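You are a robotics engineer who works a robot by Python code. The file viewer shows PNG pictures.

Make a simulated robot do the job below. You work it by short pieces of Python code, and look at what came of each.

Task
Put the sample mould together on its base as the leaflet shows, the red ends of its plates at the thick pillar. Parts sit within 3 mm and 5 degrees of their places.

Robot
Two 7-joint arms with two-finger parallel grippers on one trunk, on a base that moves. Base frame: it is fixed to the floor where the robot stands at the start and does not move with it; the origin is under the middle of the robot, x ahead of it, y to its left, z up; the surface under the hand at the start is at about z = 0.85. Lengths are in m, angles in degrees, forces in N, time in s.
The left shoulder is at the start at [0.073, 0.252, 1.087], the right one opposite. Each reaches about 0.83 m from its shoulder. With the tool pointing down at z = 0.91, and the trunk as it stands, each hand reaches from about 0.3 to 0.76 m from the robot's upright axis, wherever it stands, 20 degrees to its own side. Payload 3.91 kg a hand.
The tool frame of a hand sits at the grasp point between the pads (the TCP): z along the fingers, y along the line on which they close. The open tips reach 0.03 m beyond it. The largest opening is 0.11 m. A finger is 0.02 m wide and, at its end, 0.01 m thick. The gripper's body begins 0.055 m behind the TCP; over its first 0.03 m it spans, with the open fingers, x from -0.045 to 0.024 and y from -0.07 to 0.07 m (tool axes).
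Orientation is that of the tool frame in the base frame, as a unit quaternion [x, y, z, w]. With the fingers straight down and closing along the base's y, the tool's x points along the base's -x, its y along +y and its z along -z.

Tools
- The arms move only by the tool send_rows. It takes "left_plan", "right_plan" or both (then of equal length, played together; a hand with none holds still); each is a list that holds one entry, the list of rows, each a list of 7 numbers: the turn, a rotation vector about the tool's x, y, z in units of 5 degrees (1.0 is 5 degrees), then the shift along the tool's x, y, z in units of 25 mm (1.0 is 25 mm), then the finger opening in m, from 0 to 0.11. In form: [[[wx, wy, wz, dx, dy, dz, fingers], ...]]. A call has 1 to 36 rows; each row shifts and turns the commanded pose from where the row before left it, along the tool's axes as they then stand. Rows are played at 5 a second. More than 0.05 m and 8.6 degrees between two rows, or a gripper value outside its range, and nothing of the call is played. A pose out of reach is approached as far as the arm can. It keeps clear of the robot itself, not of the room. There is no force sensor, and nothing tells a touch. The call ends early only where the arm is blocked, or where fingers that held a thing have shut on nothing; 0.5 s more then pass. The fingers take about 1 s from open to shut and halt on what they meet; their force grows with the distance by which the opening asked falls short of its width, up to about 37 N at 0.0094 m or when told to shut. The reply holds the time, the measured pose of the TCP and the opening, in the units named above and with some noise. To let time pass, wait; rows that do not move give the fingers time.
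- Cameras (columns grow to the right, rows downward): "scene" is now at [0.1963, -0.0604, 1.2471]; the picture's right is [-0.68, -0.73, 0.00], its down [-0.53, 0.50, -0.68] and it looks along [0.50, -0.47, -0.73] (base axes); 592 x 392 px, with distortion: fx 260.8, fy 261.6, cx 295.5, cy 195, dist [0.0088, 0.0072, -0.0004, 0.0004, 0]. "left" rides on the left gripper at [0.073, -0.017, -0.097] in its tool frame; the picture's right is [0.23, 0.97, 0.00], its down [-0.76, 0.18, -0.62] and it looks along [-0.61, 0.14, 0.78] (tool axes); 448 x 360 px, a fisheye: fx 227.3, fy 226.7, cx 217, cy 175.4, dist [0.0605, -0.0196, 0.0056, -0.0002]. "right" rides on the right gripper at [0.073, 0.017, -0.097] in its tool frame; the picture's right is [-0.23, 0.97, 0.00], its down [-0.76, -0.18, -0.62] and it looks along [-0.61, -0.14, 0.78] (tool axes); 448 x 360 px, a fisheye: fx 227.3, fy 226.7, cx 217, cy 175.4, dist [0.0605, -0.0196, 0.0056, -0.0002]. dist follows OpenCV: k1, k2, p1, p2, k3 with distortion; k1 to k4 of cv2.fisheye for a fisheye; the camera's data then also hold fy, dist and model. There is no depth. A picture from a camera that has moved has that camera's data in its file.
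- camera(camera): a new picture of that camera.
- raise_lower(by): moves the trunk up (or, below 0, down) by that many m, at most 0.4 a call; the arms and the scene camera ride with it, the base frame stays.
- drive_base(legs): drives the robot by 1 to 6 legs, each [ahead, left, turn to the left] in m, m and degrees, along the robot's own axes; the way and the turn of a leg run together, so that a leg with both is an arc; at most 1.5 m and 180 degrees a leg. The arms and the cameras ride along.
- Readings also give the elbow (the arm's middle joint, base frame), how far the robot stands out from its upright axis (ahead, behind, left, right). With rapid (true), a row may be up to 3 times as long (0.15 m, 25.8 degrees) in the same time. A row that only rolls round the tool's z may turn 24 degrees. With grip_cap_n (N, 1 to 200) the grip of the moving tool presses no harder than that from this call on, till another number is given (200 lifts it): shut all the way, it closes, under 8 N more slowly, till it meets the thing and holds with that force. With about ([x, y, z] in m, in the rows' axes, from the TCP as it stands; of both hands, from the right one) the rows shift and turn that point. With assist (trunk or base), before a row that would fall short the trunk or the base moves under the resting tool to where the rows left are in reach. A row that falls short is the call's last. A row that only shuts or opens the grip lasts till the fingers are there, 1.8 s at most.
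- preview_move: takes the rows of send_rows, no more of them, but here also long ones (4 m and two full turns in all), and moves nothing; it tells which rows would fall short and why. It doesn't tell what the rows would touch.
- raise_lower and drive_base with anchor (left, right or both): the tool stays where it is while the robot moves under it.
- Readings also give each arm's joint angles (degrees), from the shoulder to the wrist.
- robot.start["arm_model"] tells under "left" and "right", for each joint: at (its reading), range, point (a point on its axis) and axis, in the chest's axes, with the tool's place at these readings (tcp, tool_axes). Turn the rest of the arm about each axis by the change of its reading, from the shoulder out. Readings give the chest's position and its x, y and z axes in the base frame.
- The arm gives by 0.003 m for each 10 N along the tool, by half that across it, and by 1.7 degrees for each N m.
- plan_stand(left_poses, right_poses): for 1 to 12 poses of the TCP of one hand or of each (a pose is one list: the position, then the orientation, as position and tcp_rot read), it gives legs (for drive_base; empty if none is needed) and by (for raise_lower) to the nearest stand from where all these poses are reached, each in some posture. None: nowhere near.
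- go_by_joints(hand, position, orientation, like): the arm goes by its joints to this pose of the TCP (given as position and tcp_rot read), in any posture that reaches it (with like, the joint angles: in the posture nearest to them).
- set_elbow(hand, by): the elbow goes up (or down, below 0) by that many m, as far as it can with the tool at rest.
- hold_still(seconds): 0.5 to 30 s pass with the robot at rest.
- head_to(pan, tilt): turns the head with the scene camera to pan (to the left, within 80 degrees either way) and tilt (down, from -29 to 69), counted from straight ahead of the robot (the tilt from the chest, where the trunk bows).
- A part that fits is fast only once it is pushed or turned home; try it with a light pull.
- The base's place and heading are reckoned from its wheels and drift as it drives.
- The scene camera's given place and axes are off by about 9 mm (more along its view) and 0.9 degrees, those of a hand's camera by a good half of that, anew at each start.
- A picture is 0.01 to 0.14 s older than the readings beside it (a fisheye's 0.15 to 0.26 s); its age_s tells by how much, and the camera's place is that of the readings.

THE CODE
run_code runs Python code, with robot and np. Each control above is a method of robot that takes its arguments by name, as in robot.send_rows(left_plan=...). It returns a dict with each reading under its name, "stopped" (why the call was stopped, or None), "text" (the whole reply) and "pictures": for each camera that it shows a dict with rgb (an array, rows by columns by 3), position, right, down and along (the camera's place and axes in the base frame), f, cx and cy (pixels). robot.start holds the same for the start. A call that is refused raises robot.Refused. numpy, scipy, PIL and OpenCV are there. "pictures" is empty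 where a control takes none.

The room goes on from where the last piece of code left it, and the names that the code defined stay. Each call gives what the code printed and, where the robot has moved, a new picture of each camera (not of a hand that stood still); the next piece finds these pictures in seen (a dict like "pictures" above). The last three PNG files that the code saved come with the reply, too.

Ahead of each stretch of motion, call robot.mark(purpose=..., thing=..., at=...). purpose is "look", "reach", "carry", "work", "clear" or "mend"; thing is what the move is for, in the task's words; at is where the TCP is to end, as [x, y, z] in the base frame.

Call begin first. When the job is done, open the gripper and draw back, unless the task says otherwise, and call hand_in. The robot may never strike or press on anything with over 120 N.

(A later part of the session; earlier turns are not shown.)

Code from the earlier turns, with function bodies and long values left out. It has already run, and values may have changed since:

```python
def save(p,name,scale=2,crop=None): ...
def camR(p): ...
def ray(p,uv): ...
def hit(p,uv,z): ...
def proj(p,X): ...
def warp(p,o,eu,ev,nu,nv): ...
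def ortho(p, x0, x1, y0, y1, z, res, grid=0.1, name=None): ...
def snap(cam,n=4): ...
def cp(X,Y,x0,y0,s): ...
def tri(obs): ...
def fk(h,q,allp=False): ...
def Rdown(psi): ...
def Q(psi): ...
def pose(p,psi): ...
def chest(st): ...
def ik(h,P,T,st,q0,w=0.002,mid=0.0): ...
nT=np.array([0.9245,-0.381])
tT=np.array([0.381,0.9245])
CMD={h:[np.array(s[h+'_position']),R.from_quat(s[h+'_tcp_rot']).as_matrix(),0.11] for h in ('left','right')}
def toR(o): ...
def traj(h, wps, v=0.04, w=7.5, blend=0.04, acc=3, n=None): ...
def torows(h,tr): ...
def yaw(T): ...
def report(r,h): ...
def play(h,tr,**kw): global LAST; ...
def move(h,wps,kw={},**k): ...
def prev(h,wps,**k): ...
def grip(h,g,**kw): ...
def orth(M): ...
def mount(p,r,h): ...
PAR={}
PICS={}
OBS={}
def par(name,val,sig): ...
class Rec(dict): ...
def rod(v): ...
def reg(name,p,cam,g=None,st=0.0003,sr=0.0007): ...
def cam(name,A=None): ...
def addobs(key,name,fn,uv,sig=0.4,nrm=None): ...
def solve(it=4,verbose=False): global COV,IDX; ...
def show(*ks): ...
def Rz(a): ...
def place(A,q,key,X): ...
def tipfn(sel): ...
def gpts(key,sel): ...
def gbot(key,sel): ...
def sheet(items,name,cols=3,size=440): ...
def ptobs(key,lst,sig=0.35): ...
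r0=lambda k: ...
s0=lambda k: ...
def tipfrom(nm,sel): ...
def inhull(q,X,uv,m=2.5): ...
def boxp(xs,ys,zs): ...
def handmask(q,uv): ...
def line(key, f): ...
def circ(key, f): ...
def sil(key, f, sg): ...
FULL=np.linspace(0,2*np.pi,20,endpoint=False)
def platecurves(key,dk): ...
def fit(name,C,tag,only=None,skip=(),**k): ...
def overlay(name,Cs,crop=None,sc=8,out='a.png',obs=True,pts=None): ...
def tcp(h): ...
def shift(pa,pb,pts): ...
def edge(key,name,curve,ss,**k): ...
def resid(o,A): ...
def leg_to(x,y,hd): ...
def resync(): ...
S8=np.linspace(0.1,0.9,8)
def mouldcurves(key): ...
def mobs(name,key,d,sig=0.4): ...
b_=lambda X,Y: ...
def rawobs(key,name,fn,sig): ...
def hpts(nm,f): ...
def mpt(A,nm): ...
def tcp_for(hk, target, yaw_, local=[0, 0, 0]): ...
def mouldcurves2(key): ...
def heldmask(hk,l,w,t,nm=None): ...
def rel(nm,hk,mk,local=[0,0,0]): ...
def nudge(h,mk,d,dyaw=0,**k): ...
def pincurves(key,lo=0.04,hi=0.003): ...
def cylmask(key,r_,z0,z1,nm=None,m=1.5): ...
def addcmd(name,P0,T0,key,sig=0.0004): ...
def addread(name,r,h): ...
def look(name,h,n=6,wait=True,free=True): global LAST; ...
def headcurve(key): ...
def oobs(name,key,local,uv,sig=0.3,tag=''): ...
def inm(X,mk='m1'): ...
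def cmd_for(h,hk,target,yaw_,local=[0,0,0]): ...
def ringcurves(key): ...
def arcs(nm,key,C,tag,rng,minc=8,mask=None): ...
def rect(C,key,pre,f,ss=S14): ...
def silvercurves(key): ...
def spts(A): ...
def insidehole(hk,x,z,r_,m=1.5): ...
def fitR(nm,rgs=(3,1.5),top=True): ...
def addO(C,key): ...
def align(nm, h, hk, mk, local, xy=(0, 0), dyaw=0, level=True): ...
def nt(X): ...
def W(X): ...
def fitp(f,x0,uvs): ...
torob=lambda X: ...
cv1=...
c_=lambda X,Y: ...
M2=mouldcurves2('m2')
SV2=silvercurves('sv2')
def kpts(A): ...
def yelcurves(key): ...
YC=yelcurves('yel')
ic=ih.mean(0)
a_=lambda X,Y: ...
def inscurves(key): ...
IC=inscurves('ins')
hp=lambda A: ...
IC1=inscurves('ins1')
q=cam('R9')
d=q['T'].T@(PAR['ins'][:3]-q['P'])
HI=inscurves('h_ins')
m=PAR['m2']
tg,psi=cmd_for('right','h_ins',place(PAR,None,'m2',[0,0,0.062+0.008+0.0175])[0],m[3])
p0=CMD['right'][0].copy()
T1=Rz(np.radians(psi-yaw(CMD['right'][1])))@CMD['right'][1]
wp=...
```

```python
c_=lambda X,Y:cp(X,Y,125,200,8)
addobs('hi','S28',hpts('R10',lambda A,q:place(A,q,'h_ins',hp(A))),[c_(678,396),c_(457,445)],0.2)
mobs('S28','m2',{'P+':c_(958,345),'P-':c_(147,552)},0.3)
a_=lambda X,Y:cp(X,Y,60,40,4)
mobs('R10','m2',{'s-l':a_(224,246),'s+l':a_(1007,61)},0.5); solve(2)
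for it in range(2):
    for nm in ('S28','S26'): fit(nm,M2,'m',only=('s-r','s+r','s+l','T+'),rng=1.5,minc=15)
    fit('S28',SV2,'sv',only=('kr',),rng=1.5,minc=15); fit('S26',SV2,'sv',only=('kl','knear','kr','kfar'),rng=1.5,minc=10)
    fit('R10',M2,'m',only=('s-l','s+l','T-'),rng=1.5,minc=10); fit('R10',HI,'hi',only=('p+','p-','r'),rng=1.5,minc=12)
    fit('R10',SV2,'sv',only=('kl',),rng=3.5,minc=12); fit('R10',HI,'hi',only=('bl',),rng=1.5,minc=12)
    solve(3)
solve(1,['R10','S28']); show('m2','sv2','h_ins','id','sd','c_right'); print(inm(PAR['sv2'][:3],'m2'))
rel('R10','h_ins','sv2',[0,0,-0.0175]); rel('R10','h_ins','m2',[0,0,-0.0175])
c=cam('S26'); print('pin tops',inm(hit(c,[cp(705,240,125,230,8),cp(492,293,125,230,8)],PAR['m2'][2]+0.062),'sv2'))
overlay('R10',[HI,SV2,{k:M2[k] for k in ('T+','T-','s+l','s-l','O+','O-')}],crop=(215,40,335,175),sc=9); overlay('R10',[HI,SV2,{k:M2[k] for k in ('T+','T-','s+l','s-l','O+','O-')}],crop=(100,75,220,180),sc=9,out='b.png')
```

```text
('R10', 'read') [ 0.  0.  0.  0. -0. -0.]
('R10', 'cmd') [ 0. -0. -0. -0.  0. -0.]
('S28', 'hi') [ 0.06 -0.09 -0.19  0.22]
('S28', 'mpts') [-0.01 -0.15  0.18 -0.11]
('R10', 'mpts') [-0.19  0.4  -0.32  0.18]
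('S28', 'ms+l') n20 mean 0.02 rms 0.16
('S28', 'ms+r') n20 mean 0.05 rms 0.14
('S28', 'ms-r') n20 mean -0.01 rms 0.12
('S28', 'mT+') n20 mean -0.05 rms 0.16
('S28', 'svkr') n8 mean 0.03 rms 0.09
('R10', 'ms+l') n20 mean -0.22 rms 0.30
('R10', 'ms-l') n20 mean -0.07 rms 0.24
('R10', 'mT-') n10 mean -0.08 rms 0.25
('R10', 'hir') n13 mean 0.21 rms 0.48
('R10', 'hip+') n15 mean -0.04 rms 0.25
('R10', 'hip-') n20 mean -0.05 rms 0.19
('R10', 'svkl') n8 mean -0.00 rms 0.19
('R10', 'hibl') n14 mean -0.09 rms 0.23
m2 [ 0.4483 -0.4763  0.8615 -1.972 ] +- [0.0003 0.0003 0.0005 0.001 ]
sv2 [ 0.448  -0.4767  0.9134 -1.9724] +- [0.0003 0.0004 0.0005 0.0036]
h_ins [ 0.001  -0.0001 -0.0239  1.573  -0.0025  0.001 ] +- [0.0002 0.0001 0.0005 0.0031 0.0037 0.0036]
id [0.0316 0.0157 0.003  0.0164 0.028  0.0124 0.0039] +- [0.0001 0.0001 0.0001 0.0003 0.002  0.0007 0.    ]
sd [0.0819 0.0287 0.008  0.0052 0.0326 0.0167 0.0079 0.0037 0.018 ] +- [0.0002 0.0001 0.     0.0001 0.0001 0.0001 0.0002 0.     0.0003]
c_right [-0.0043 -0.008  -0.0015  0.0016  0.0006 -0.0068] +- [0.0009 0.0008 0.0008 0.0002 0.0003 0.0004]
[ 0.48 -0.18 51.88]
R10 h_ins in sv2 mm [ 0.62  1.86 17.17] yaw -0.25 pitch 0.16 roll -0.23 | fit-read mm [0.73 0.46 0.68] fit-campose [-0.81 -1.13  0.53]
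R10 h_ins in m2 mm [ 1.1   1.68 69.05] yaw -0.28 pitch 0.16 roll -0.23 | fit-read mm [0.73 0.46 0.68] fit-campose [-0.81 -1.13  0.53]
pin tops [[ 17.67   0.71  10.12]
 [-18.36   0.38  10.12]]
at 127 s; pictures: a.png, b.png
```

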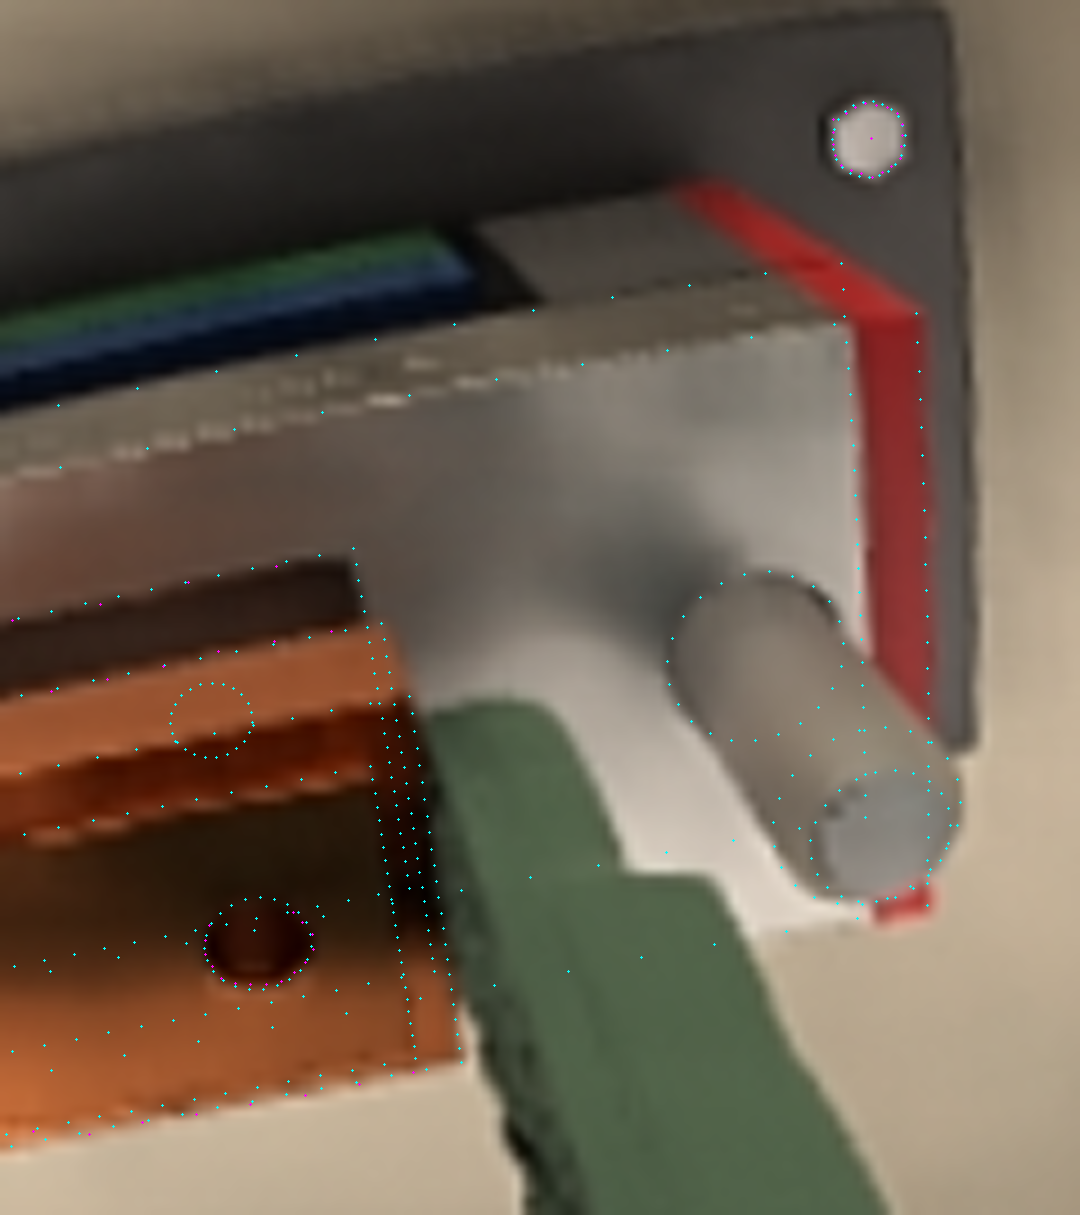

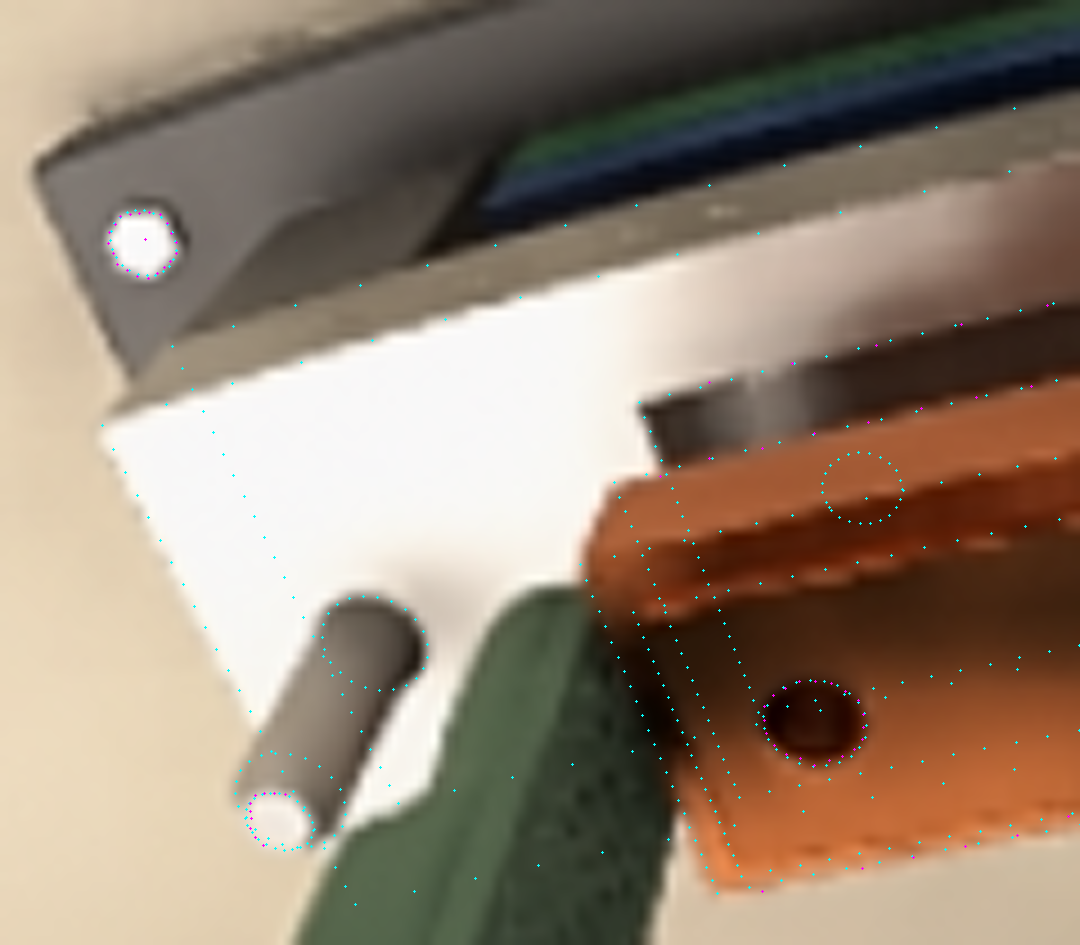

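```python
P1,T1=align('R10','right','h_ins','sv2',[0,0,-0.017],xy=(-0.0001,0.0002))
r=move('right',[(P1-[0,0,0.003],T1,None),(P1-[0,0,0.015],None,None)],v=0.003)
look('R11','right',free=False); look('S29','scene',wait=False)
def fitI(nm,sn):
    for rg in (3,1.5):
        fit(nm,M2,'m',only=('s-l','s+l'),rng=rg,minc=10); fit(sn,M2,'m',only=('s-r','s+r','s+l','T+'),rng=1.5,minc=15); solve(2)
        fit(nm,HI,'hi',only=('p+','p-'),rng=1.5,minc=12,quiet=True)
        for k in ('p+','p-'): edge('hi'+k,sn,lambda A,q,s_,k=k:HI[k][0](A,cam(nm,A),s_),FULL,rng=1.5,minc=15)
        solve(2)
    rel(nm,'h_ins','sv2',[0,0,-0.017]); print((resid(OBS[(nm,'cmd')],PAR)*OBS[(nm,'cmd')]['sig']*1000).round(2))
fitI('R11','S29')
overlay('R11',[HI,SV2,{k:M2[k] for k in ('T+','T-','s+l','s-l')}],crop=(90,40,350,200),sc=5); overlay('S29',[SV2],crop=(125,200,292,345),sc=8,out='b.png')
```

```text
correction mm [-1.45  1.28  0.  ] deg [ 0.05 -0.28  0.25]
right t 129.3 stop None pos [0.4488, -0.4773, 0.9555] err mm [ 0.6 -1.3 -2.4] rot err [-0.01 -0.08  0.02] psi 156.9 grip 0.0637
   q [140.3, 12.2, -101.7, 101.1, -72.6, 79.4, 91.5] elbow [0.31, -0.7471, 1.1944] base [0.0243, -0.356, -17.1] chest [0.0791, -0.3699, 1.097]
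R11 read [ 0.449  -0.4772  0.9556] minus cmd [ 0.8 -1.2 -2.3] grip 0.0637
R11 h_ins in sv2 mm [-0.63  0.31  2.46] yaw 0.01 pitch -0.16 roll 0.17 | fit-read mm [0.17 0.48 1.01] fit-campose [-0.1  -1.67 -0.73]
[ 0.32 -0.11 -0.6   0.18 -0.38 -0.02]
at 130 s; pictures: scene, right, a.png, b.png
```

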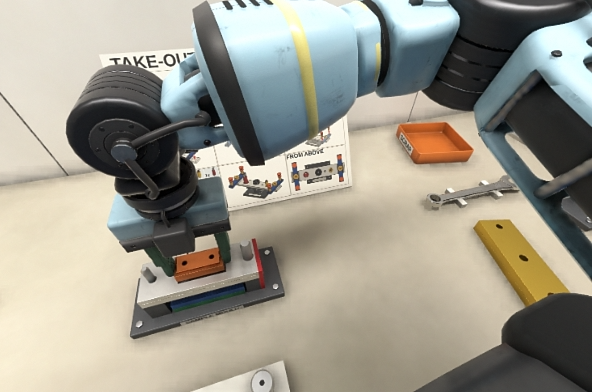

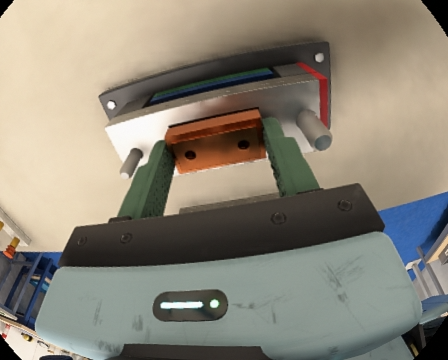

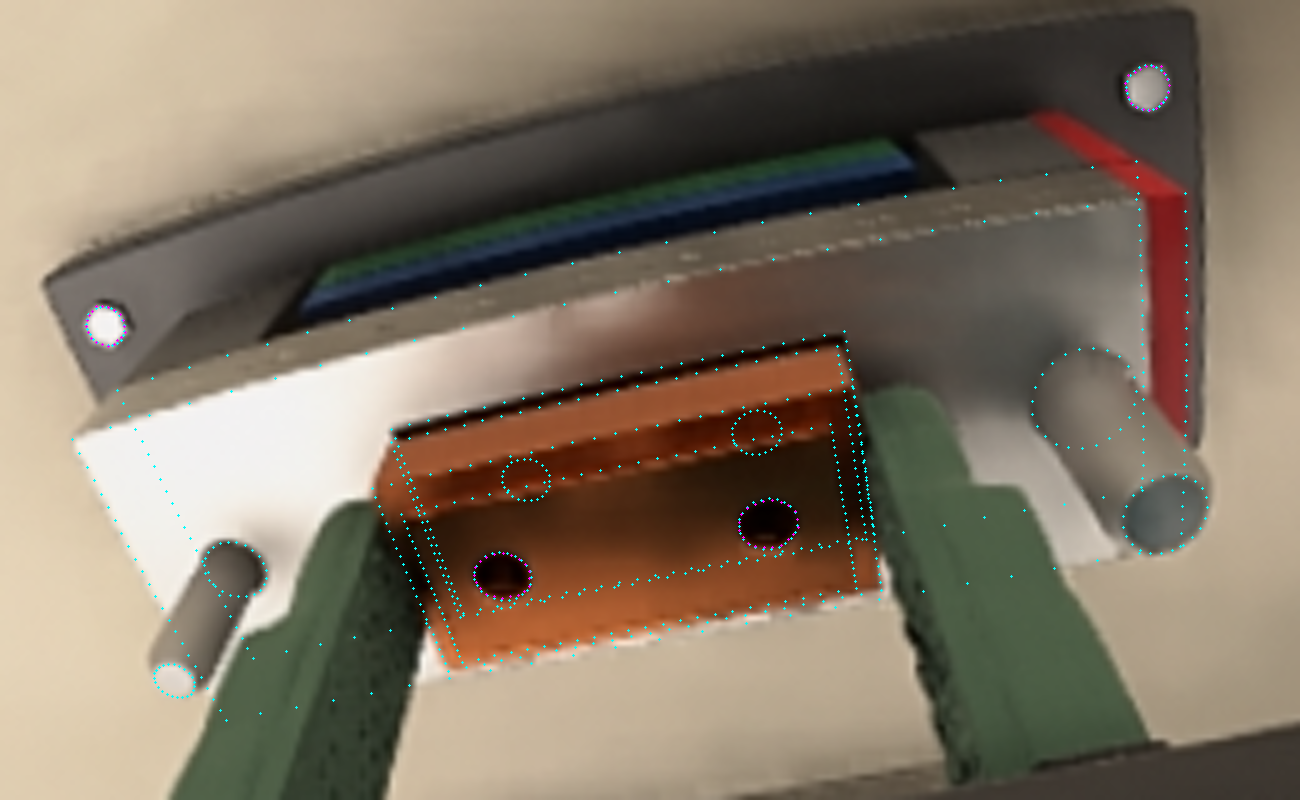

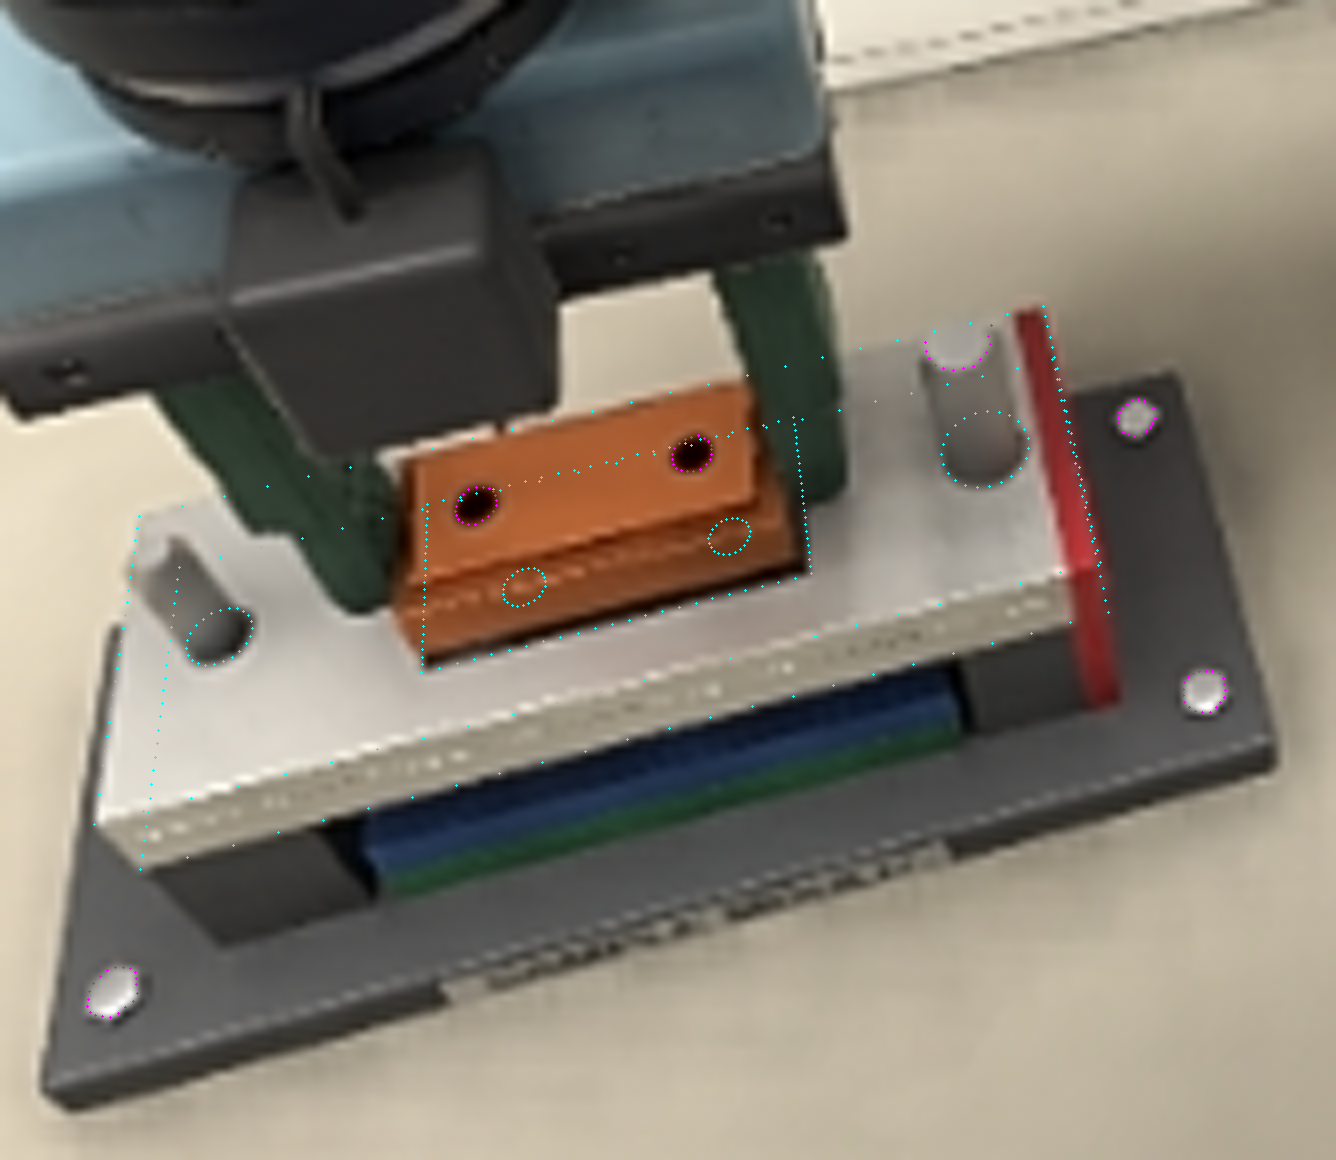

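```python
Rm=Rz(PAR['m2'][3]); p0=CMD['right'][0].copy(); dxy=[0.0006,-0.00025]
r=move('right',[(p0+Rm@(dxy+[-0.001]),None,None),(p0+Rm@(dxy+[-0.0104]),None,None)],v=0.002)
look('R12','right',free=False); look('S30','scene',wait=False)
for rg in (3,1.5):
    fit('R12',M2,'m',only=('s-l','s+l'),rng=rg,minc=10); fit('S30',M2,'m',only=('s-r','s+r','s+l','T+'),rng=1.5,minc=15); solve(2)
rel('R12','h_ins','sv2',[0,0,-0.017]); print((resid(OBS[('R12','cmd')],PAR)*OBS[('R12','cmd')]['sig']*1000).round(2))
overlay('R12',[{k:HI[k] for k in ('p+','p-','r')},{k:M2[k] for k in ('T+','T-','s+l','s-l')}],crop=(90,40,350,200),sc=5); save(PICS['S30'],'b.png',8,(125,200,292,345))
```

```text
right t 131.5 stop None pos [0.4485, -0.4764, 0.9478] err mm [0.8 0.  0.3] rot err [-0.12 -0.06  0.02] psi 156.9 grip 0.0637
   q [140.3, 11.8, -103.0, 101.3, -72.9, 78.1, 91.6] elbow [0.3112, -0.7476, 1.1924] base [0.0243, -0.356, -17.1] chest [0.078, -0.3722, 1.0978]
R12 read [ 0.4485 -0.4764  0.9478] minus cmd [0.8 0.  0.3] grip 0.0637
R12 h_ins in sv2 mm [-0.54 -0.29 -5.93] yaw -0.00 pitch -0.12 roll 0.17 | fit-read mm [ 0.1  -0.14  0.37] fit-campose [-0.26 -0.14 -0.06]
[ 0.21  0.51  1.34 -0.35 -0.09 -0.15]
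at 132 s; pictures: scene, right, a.png, b.png
```

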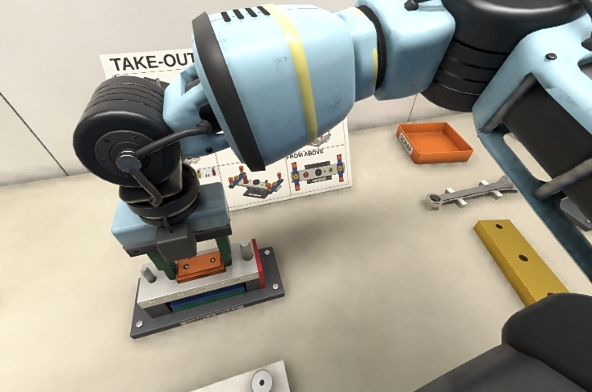

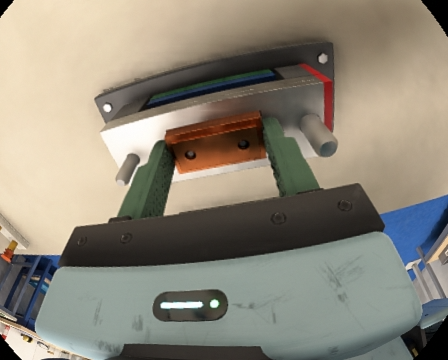

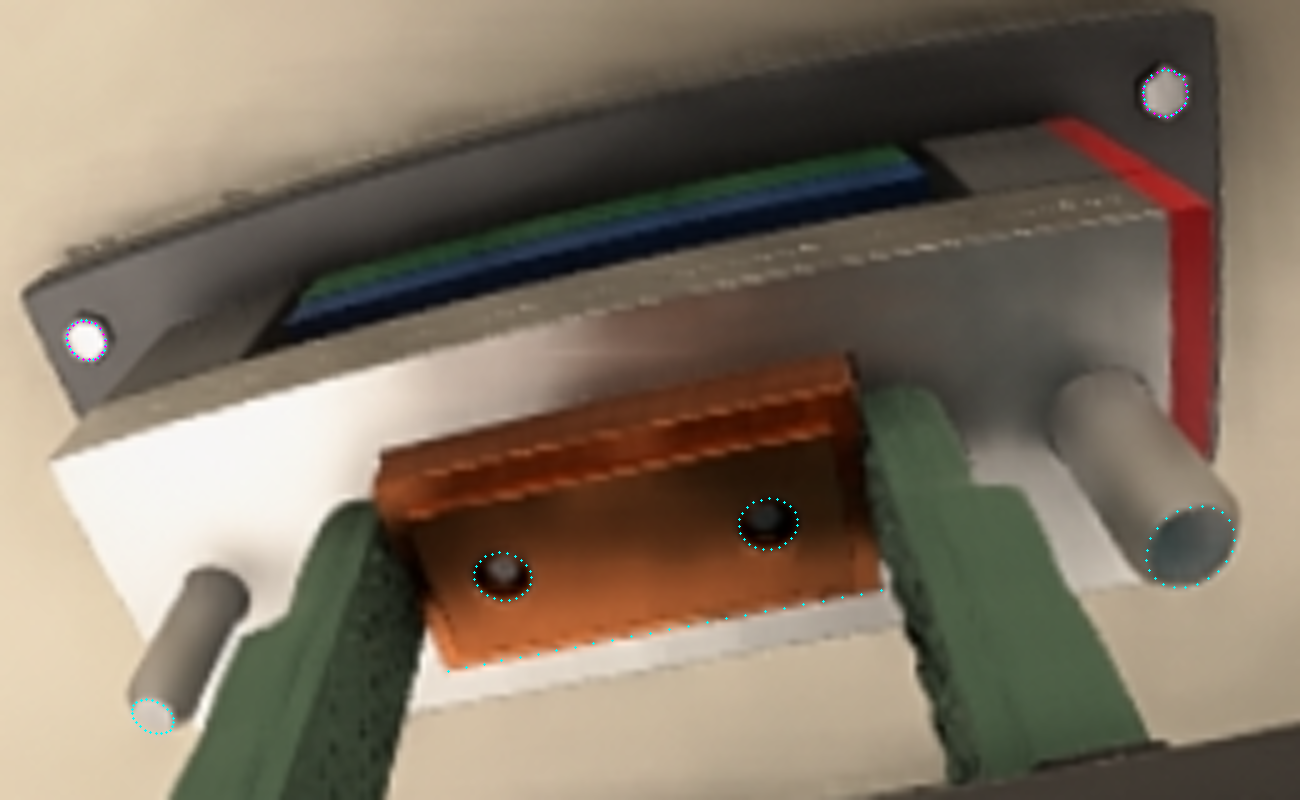

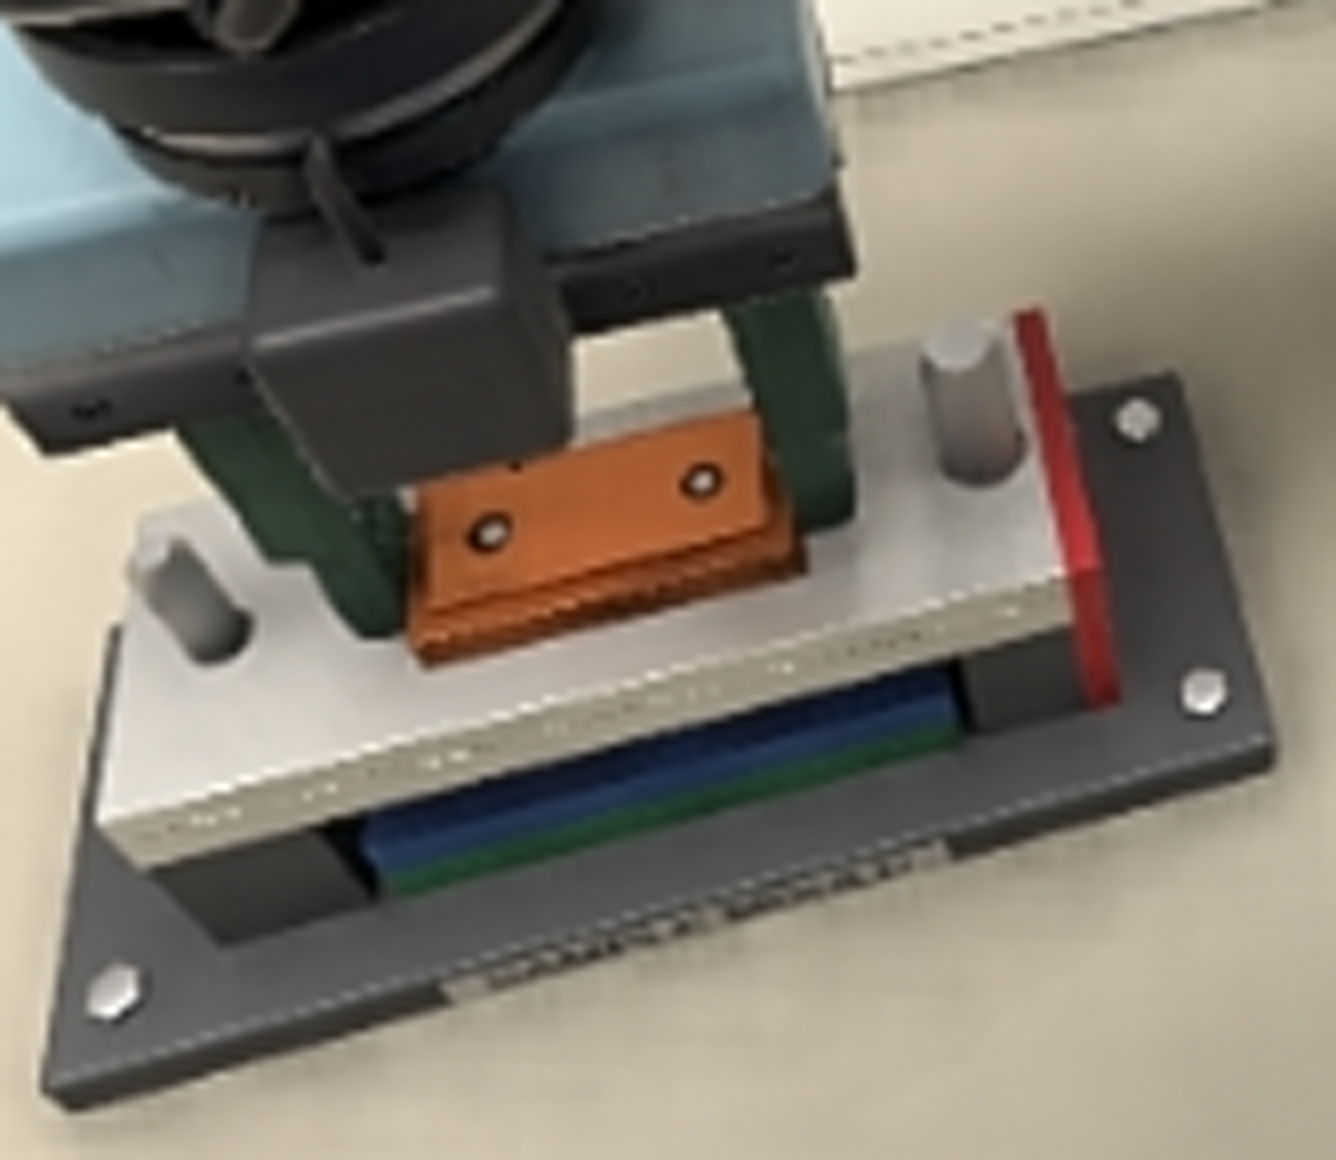

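```python
p0=CMD['right'][0].copy(); y_=PAR['yel'].copy(); psiY=np.degrees(y_[3]); o=PAR['o_right2']; show('o_right2')
robot.mark(purpose="clear",thing="copper insert",at=list(p0+[0,0,0.06]))
r=grip('right',0.070)
Ty=rod(-o[3:])@Rdown(psiY); ty=y_[:3]-o[:3]
wp=[(p0+[0,0,0.075],None,0.070),([0.37,-0.69,1.015],150,0.078),([0.26,-0.86,0.99],Ty,None),([ty[0],ty[1],0.96],None,None),([ty[0],ty[1],0.925],None,None)]
if prev('right',wp+[([ty[0],ty[1],0.888],None,None)],v=0.036,blend=0.03):
    robot.mark(purpose="reach",thing="yellow plate",at=[ty[0],ty[1],0.888])
    r=move('right',wp,v=0.036,blend=0.03)
    look('R13','right'); look('S31','scene',wait=False)
    for rg in (3,1.5):
        fit('R13',YC,'y',only=('H+','H0','H-','l','r'),rng=rg,minc=8); fit('S31',M2,'m',only=('s-r','s+r','s+l','T+'),rng=1.5,minc=15); solve(2)
    q=cam('R13'); print('in tool',q['T'].T@(PAR['yel'][:3]-q['P']),np.degrees(PAR['yel'][3])-yaw(q['T']))
    par('ins2',PAR['sv2']+[0,0,0.01,0],[0.01,0.01,0.003,0.02]); IC2=inscurves('ins2')
    rawobs('inson','S31',lambda A,q:(A['ins2']-A['sv2'])[:2],0.0004)
    for it in range(2):
        fit('S31',IC2,'i',only=('tl','r','tr'),rng=1.5,minc=8); solve(2)
    print(inm(PAR['ins2'][:3],'sv2'))
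    overlay('R13',[YC],crop=(130,0,310,215),sc=5); overlay('S31',[{k:IC2[k] for k in ('p+','p-','tl','tr','r')}],crop=(125,220,292,345),sc=8,out='b.png',obs=False)
```

```text
o_right2 [ 0.0007 -0.0006 -0.0007 -0.0015 -0.0006 -0.0004] +- [0.0003 0.0003 0.0003 0.0005 0.0006 0.0005]
right t 132.6 stop None pos [0.4483, -0.4763, 0.9478] err mm [0.6 0.1 0.3] rot err [-0.1   0.05  0.02] psi 156.9 grip 0.0693
   q [140.2, 11.8, -103.0, 101.2, -72.8, 78.1, 91.5] elbow [0.3113, -0.7493, 1.1918] base [0.0242, -0.356, -17.1] chest [0.0777, -0.3723, 1.0978]
22 every row is in reach
right t 137.2 stop None pos [0.1597, -0.9004, 0.923] err mm [ 1.9 -0.4 -2. ] rot err [-0.08 -0.03  0.02] psi 143.0 grip 0.0783
   q [137.5, 108.5, -97.6, 131.9, -88.4, 99.7, 43.8] elbow [-0.1439, -0.9076, 1.0599] base [0.0243, -0.356, -17.1] chest [0.0778, -0.37, 1.0967]
R13 read [ 0.1599 -0.9003  0.9232] minus cmd [ 2.1 -0.3 -1.8] grip 0.0783
in tool [-0.0005  0.0014  0.0546] -0.03363254881142552
[-0.   -0.16 10.71]
at 138 s; pictures: scene, right, a.png, b.png
```

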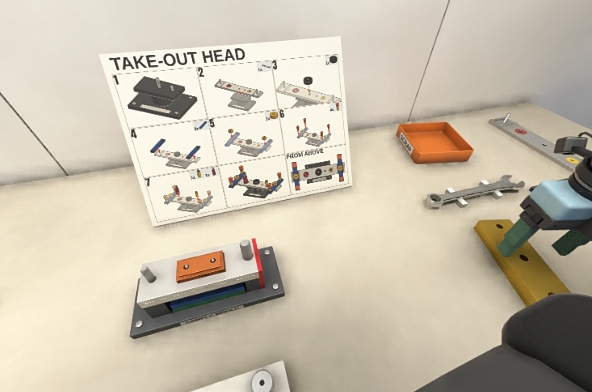

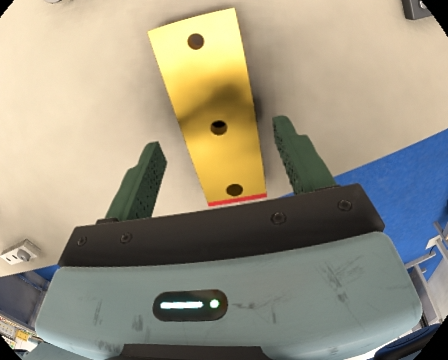

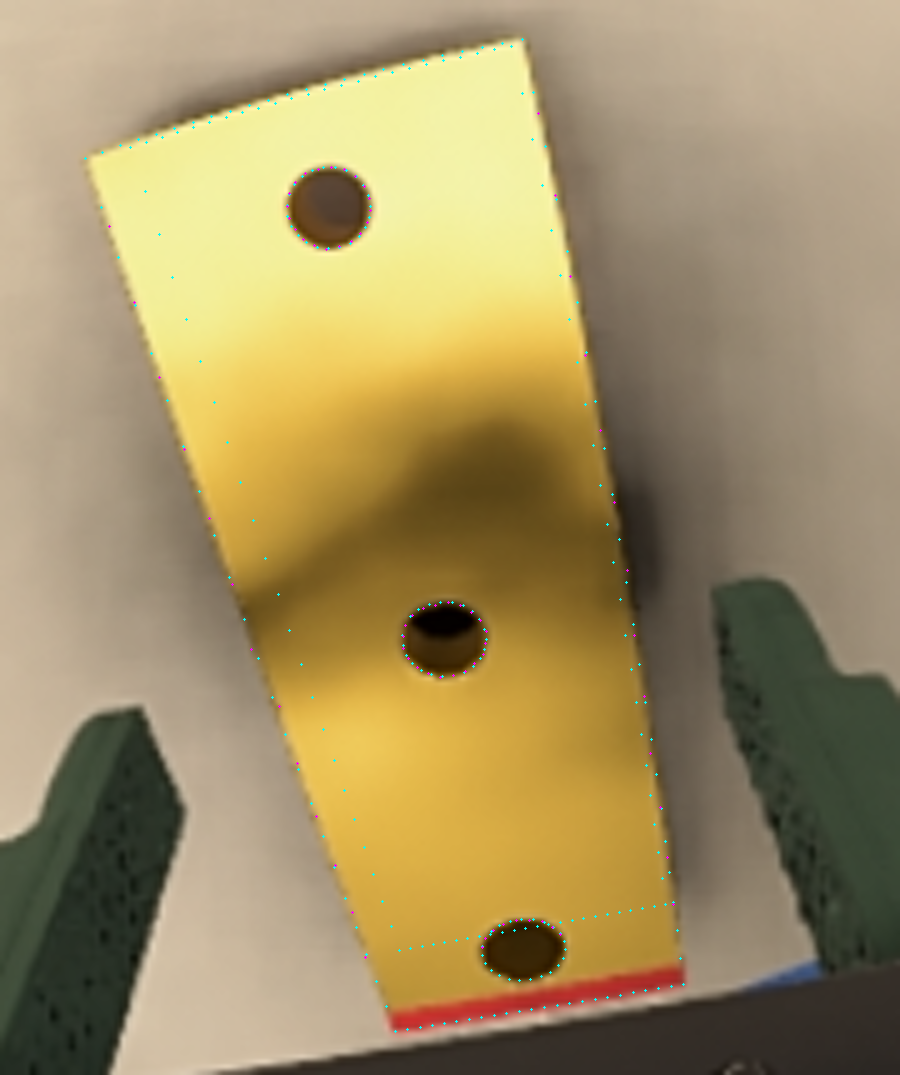

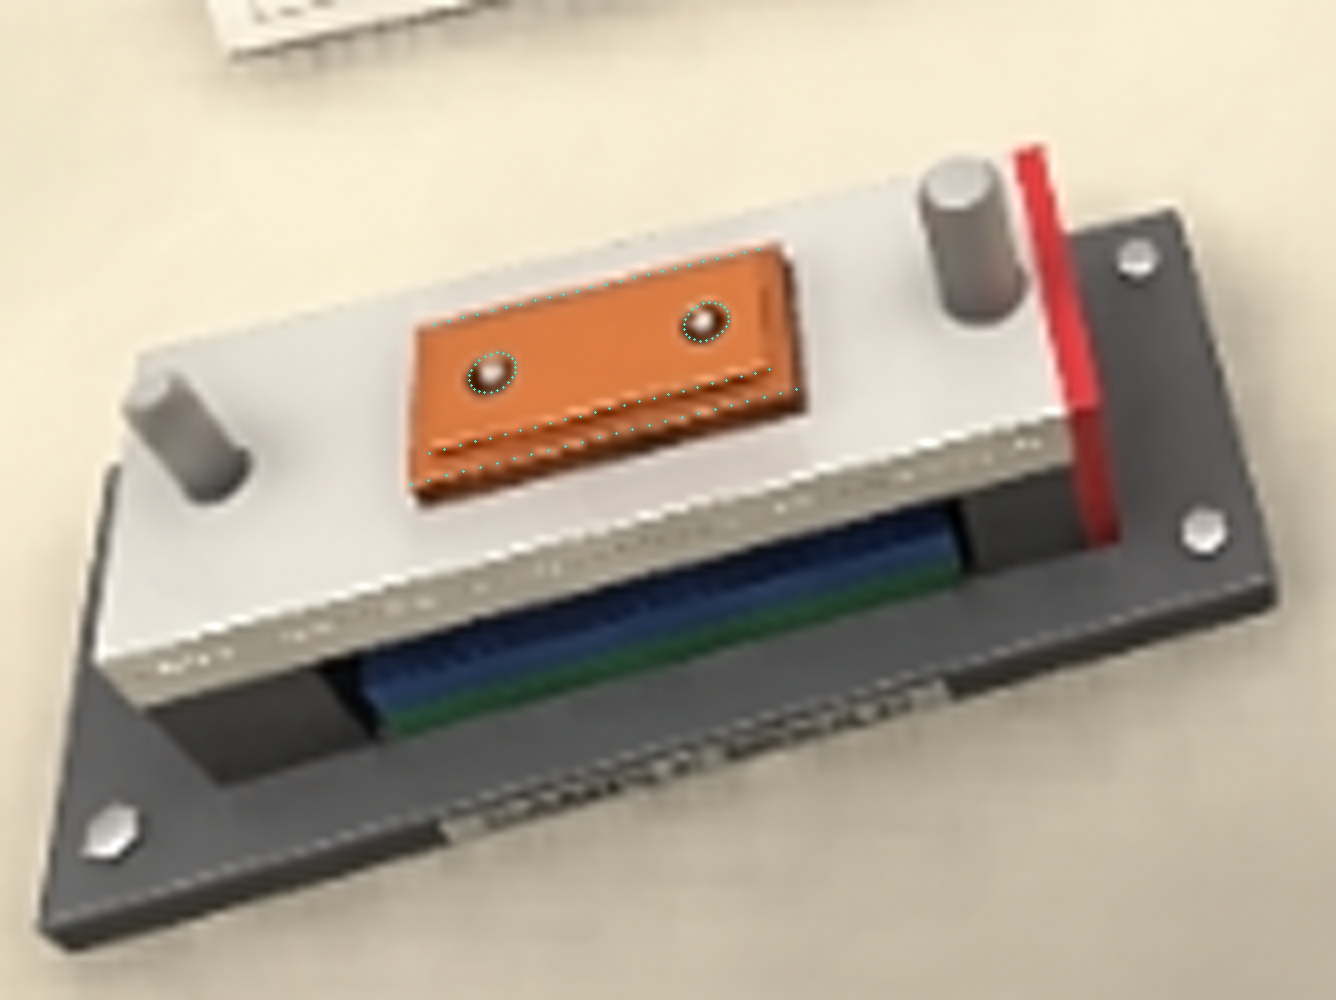

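```python
tg=CMD['right'][0]+(PAR['yel'][:3]+[0,0,0.016]-q['P'])
r=move('right',[(tg+[0,0,0.018],None,0.075),(tg,None,0.073)],v=0.016,blend=0.012)
r=grip('right',0.044)
if 0.055<r['right_grip_width']<0.06:
    par('h_yel',[0,0,-0.016,0,0,0],[0.002,0.0005,0.002,0.005,0.004,0.008]); HY=yelcurves('h_yel')
    m=PAR['m2']; tg,psi=cmd_for('right','h_yel',place(PAR,None,'m2',[0,0,0.0852+0.0065+0.024])[0],m[3]); dpsi=(psi-yaw(CMD['right'][1]))%360; print(tg,psi,dpsi)
    T0=CMD['right'][1].copy(); Tk=lambda f: rod(-o[3:])@Rdown(psiY+dpsi*f); p0=CMD['right'][0].copy()
    wp=[(p0+[0,0,0.075],None,None),([0.27,-0.85,0.995],Tk(0.25),None),([0.38,-0.68,1.015],Tk(0.6),None),(np.r_[tg[:2],1.025],Tk(1),None),(tg,None,None)]
    if prev('right',wp,v=0.032,blend=0.035):
        robot.mark(purpose="carry",thing="yellow plate",at=[tg[0],tg[1],0.953])
        r=move('right',wp,v=0.032,blend=0.035,acc=4)
        look('R14','right'); look('S32','scene',wait=False)
        overlay('R14',[HY,M2],crop=(110,0,290,215),sc=6); overlay('S32',[{k:M2[k] for k in ('s-r','s+r','s+l')}],crop=(100,190,300,345),sc=7,out='b.png',pts=place(PAR,cam('R14'),'h_yel',[[0.066,0,0],[0,0,0],[-0.066,0,0]]))
```

```text
right t 139.2 stop None pos [0.1584, -0.9025, 0.8847] err mm [ 1.8 -1.7 -1.7] rot err [-0.08 -0.03 -0.09] psi 142.9 grip 0.0727
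   q [133.4, 109.4, -102.1, 131.8, -93.1, 92.8, 42.8] elbow [-0.1488, -0.9066, 1.0619] base [0.0243, -0.356, -17.1] chest [0.0779, -0.37, 1.0967]
right t 140.0 stop None pos [0.1586, -0.9023, 0.8849] err mm [ 2.  -1.5 -1.5] rot err [-0.08 -0.03 -0.09] psi 142.9 grip 0.0578
   q [133.4, 109.3, -102.1, 131.8, -93.1, 92.8, 42.8] elbow [-0.1488, -0.9066, 1.0619] base [0.0242, -0.356, -17.1] chest [0.0779, -0.3701, 1.0967]
[ 0.4475 -0.4757  0.9938] -112.98399032353299 104.01608940464939
23 every row is in reach
right t 145.2 stop None pos [0.4494, -0.4748, 0.992] err mm [ 1.9  0.9 -1.8] rot err [-0.15  0.06 -0.02] psi -113.0 grip 0.0578
   q [133.8, 12.6, -88.7, 99.1, -76.7, 92.0, 3.0] elbow [0.3151, -0.7559, 1.1637] base [0.0243, -0.356, -17.1] chest [0.0782, -0.37, 1.0969]
R14 read [ 0.4493 -0.4749  0.9922] minus cmd [ 1.8  0.8 -1.6] grip 0.0578
at 146 s; pictures: scene, right, a.png, b.png
```

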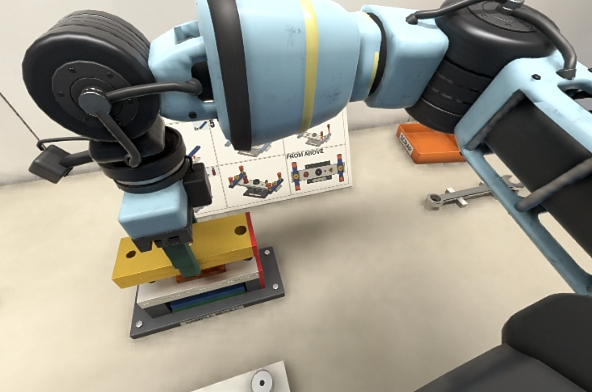

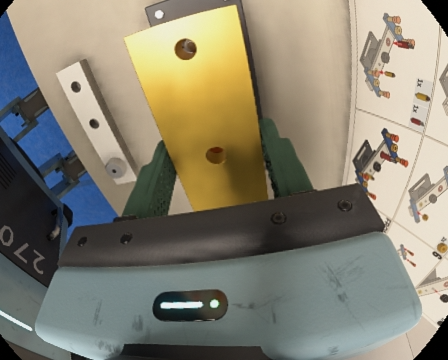

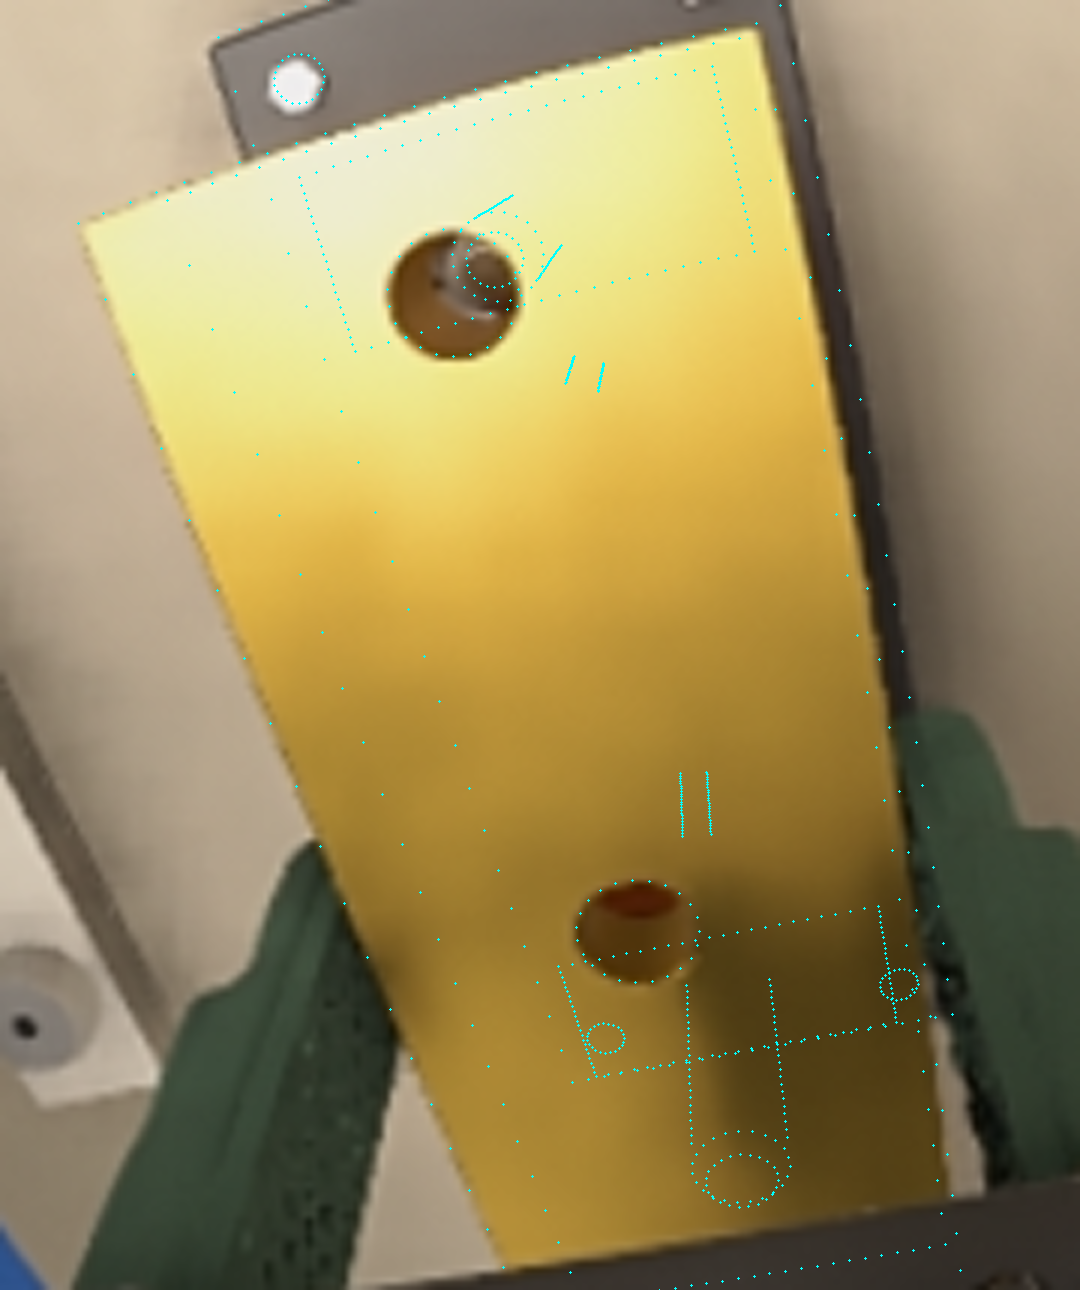

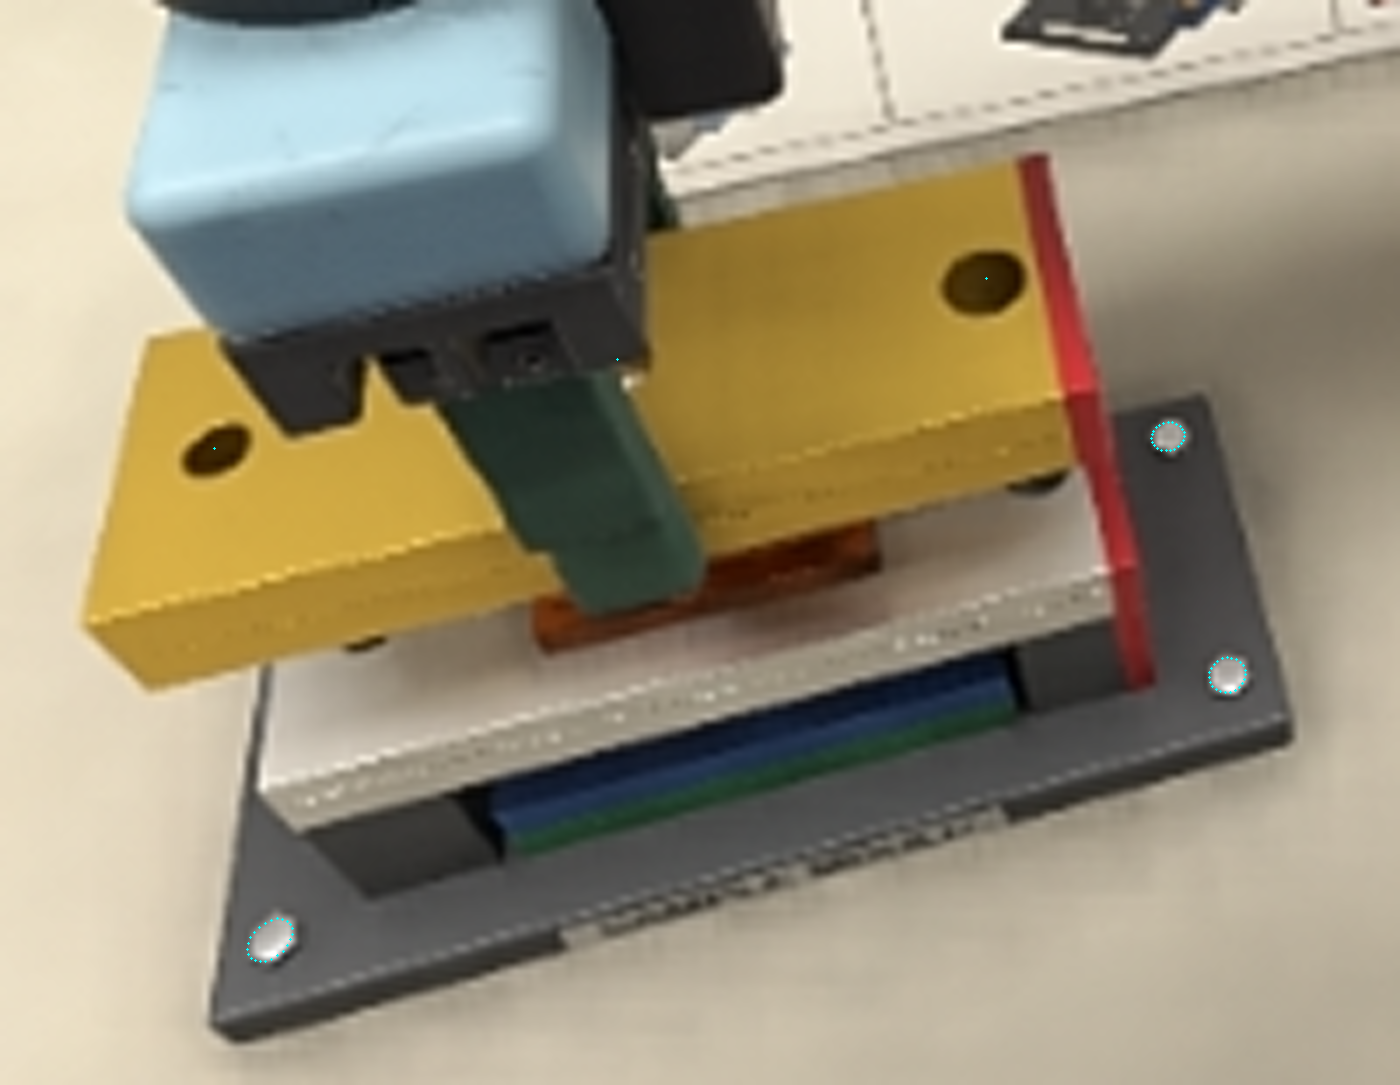

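```python
RH={}
for k in ('pA','pB'):
    par(k+'2',place(PAR,None,'m2',inm(PAR[k])/1000)[0],0.01); RH[k]=pincurves(k+'2')
    rawobs(k+'rel','S26',lambda A,q,k=k:(A[k+'2']-A['m2'][:3])@Rz(A['m2'][3])-(A[k]-A['m1'][:3])@Rz(A['m1'][3]),0.0002)
def fitY(nm,sn,holes=('H+','H-'),hand=('H-','H0','l','near')):
    for rg in (3,1.5):
        fit(nm,M2,'m',only=('s-r',),rng=rg,minc=10); fit(sn,M2,'m',only=('s-r','s+r','s+l'),rng=1.5,minc=15)
        for k in RH: fit(nm,RH[k],k,only=('hole',),rng=rg,minc=10)
        fit(nm,HY,'hy',only=hand,rng=min(rg,2),minc=8,quiet=True)
        for k in holes: edge('hy'+k,sn,lambda A,q,s_,k=k:HY[k][0](A,cam(nm,A),s_),FULL,rng=min(rg,2),minc=15)
        solve(3)
    rel(nm,'h_yel','m2',[0.066,0,-0.024]); z=rel(nm,'h_yel','m2',[0,0,-0.024]); print((resid(OBS[(nm,'cmd')],PAR)*OBS[(nm,'cmd')]['sig']*1000).round(2)); return z[0]
z0=fitY('R14','S32'); solve(1,['R14','S32']); show('h_yel','yd')
overlay('R14',[HY,M2],crop=(140,0,220,80),sc=12)
```

```text
R14 h_yel in m2 mm [64.75  0.33 90.1 ] yaw -0.25 pitch 0.02 roll 0.07 | fit-read mm [ 0.26 -0.4  -0.26] fit-campose [-0.59 -0.06  0.47]
R14 h_yel in m2 mm [-1.25  0.62 90.08] yaw -0.25 pitch 0.02 roll 0.07 | fit-read mm [ 0.26 -0.4  -0.26] fit-campose [-0.59 -0.06  0.47]
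[ 0.93  0.73 -0.85 -0.04 -0.64 -2.35]
('R14', 'read') [ 0. -0. -0. -0.  0. -0.]
('R14', 'cmd') [ 0.  0. -0. -0. -0. -0.]
('R14', 'ms-r') n20 mean -0.02 rms 0.17
('S32', 'ms+l') n20 mean 0.02 rms 0.14
('S32', 'ms+r') n20 mean 0.04 rms 0.10
('S32', 'ms-r') n20 mean -0.03 rms 0.18
('R14', 'pAhole') n20 mean -0.03 rms 0.07
('R14', 'pBhole') n20 mean -0.13 rms 0.17
('R14', 'hyl') n5 mean 0.07 rms 0.13
('R14', 'hynear') n14 mean -0.01 rms 0.22
('R14', 'hyH-') n20 mean 0.08 rms 0.15
('R14', 'hyH0') n18 mean 0.03 rms 0.38
('S32', 'hyH+') n20 mean 0.04 rms 0.15
('S32', 'hyH-') n20 mean -0.05 rms 0.13
h_yel [ 0.0003 -0.0002 -0.0164 -0.0017  0.0003 -0.0007] +- [0.0002 0.0001 0.0005 0.0016 0.004  0.003 ]
yd [0.0818 0.0289 0.0079 0.0055 0.0065 0.0243] +- [0.0001 0.0001 0.0001 0.     0.0001 0.0005]
at 146 s; pictures: a.png
```

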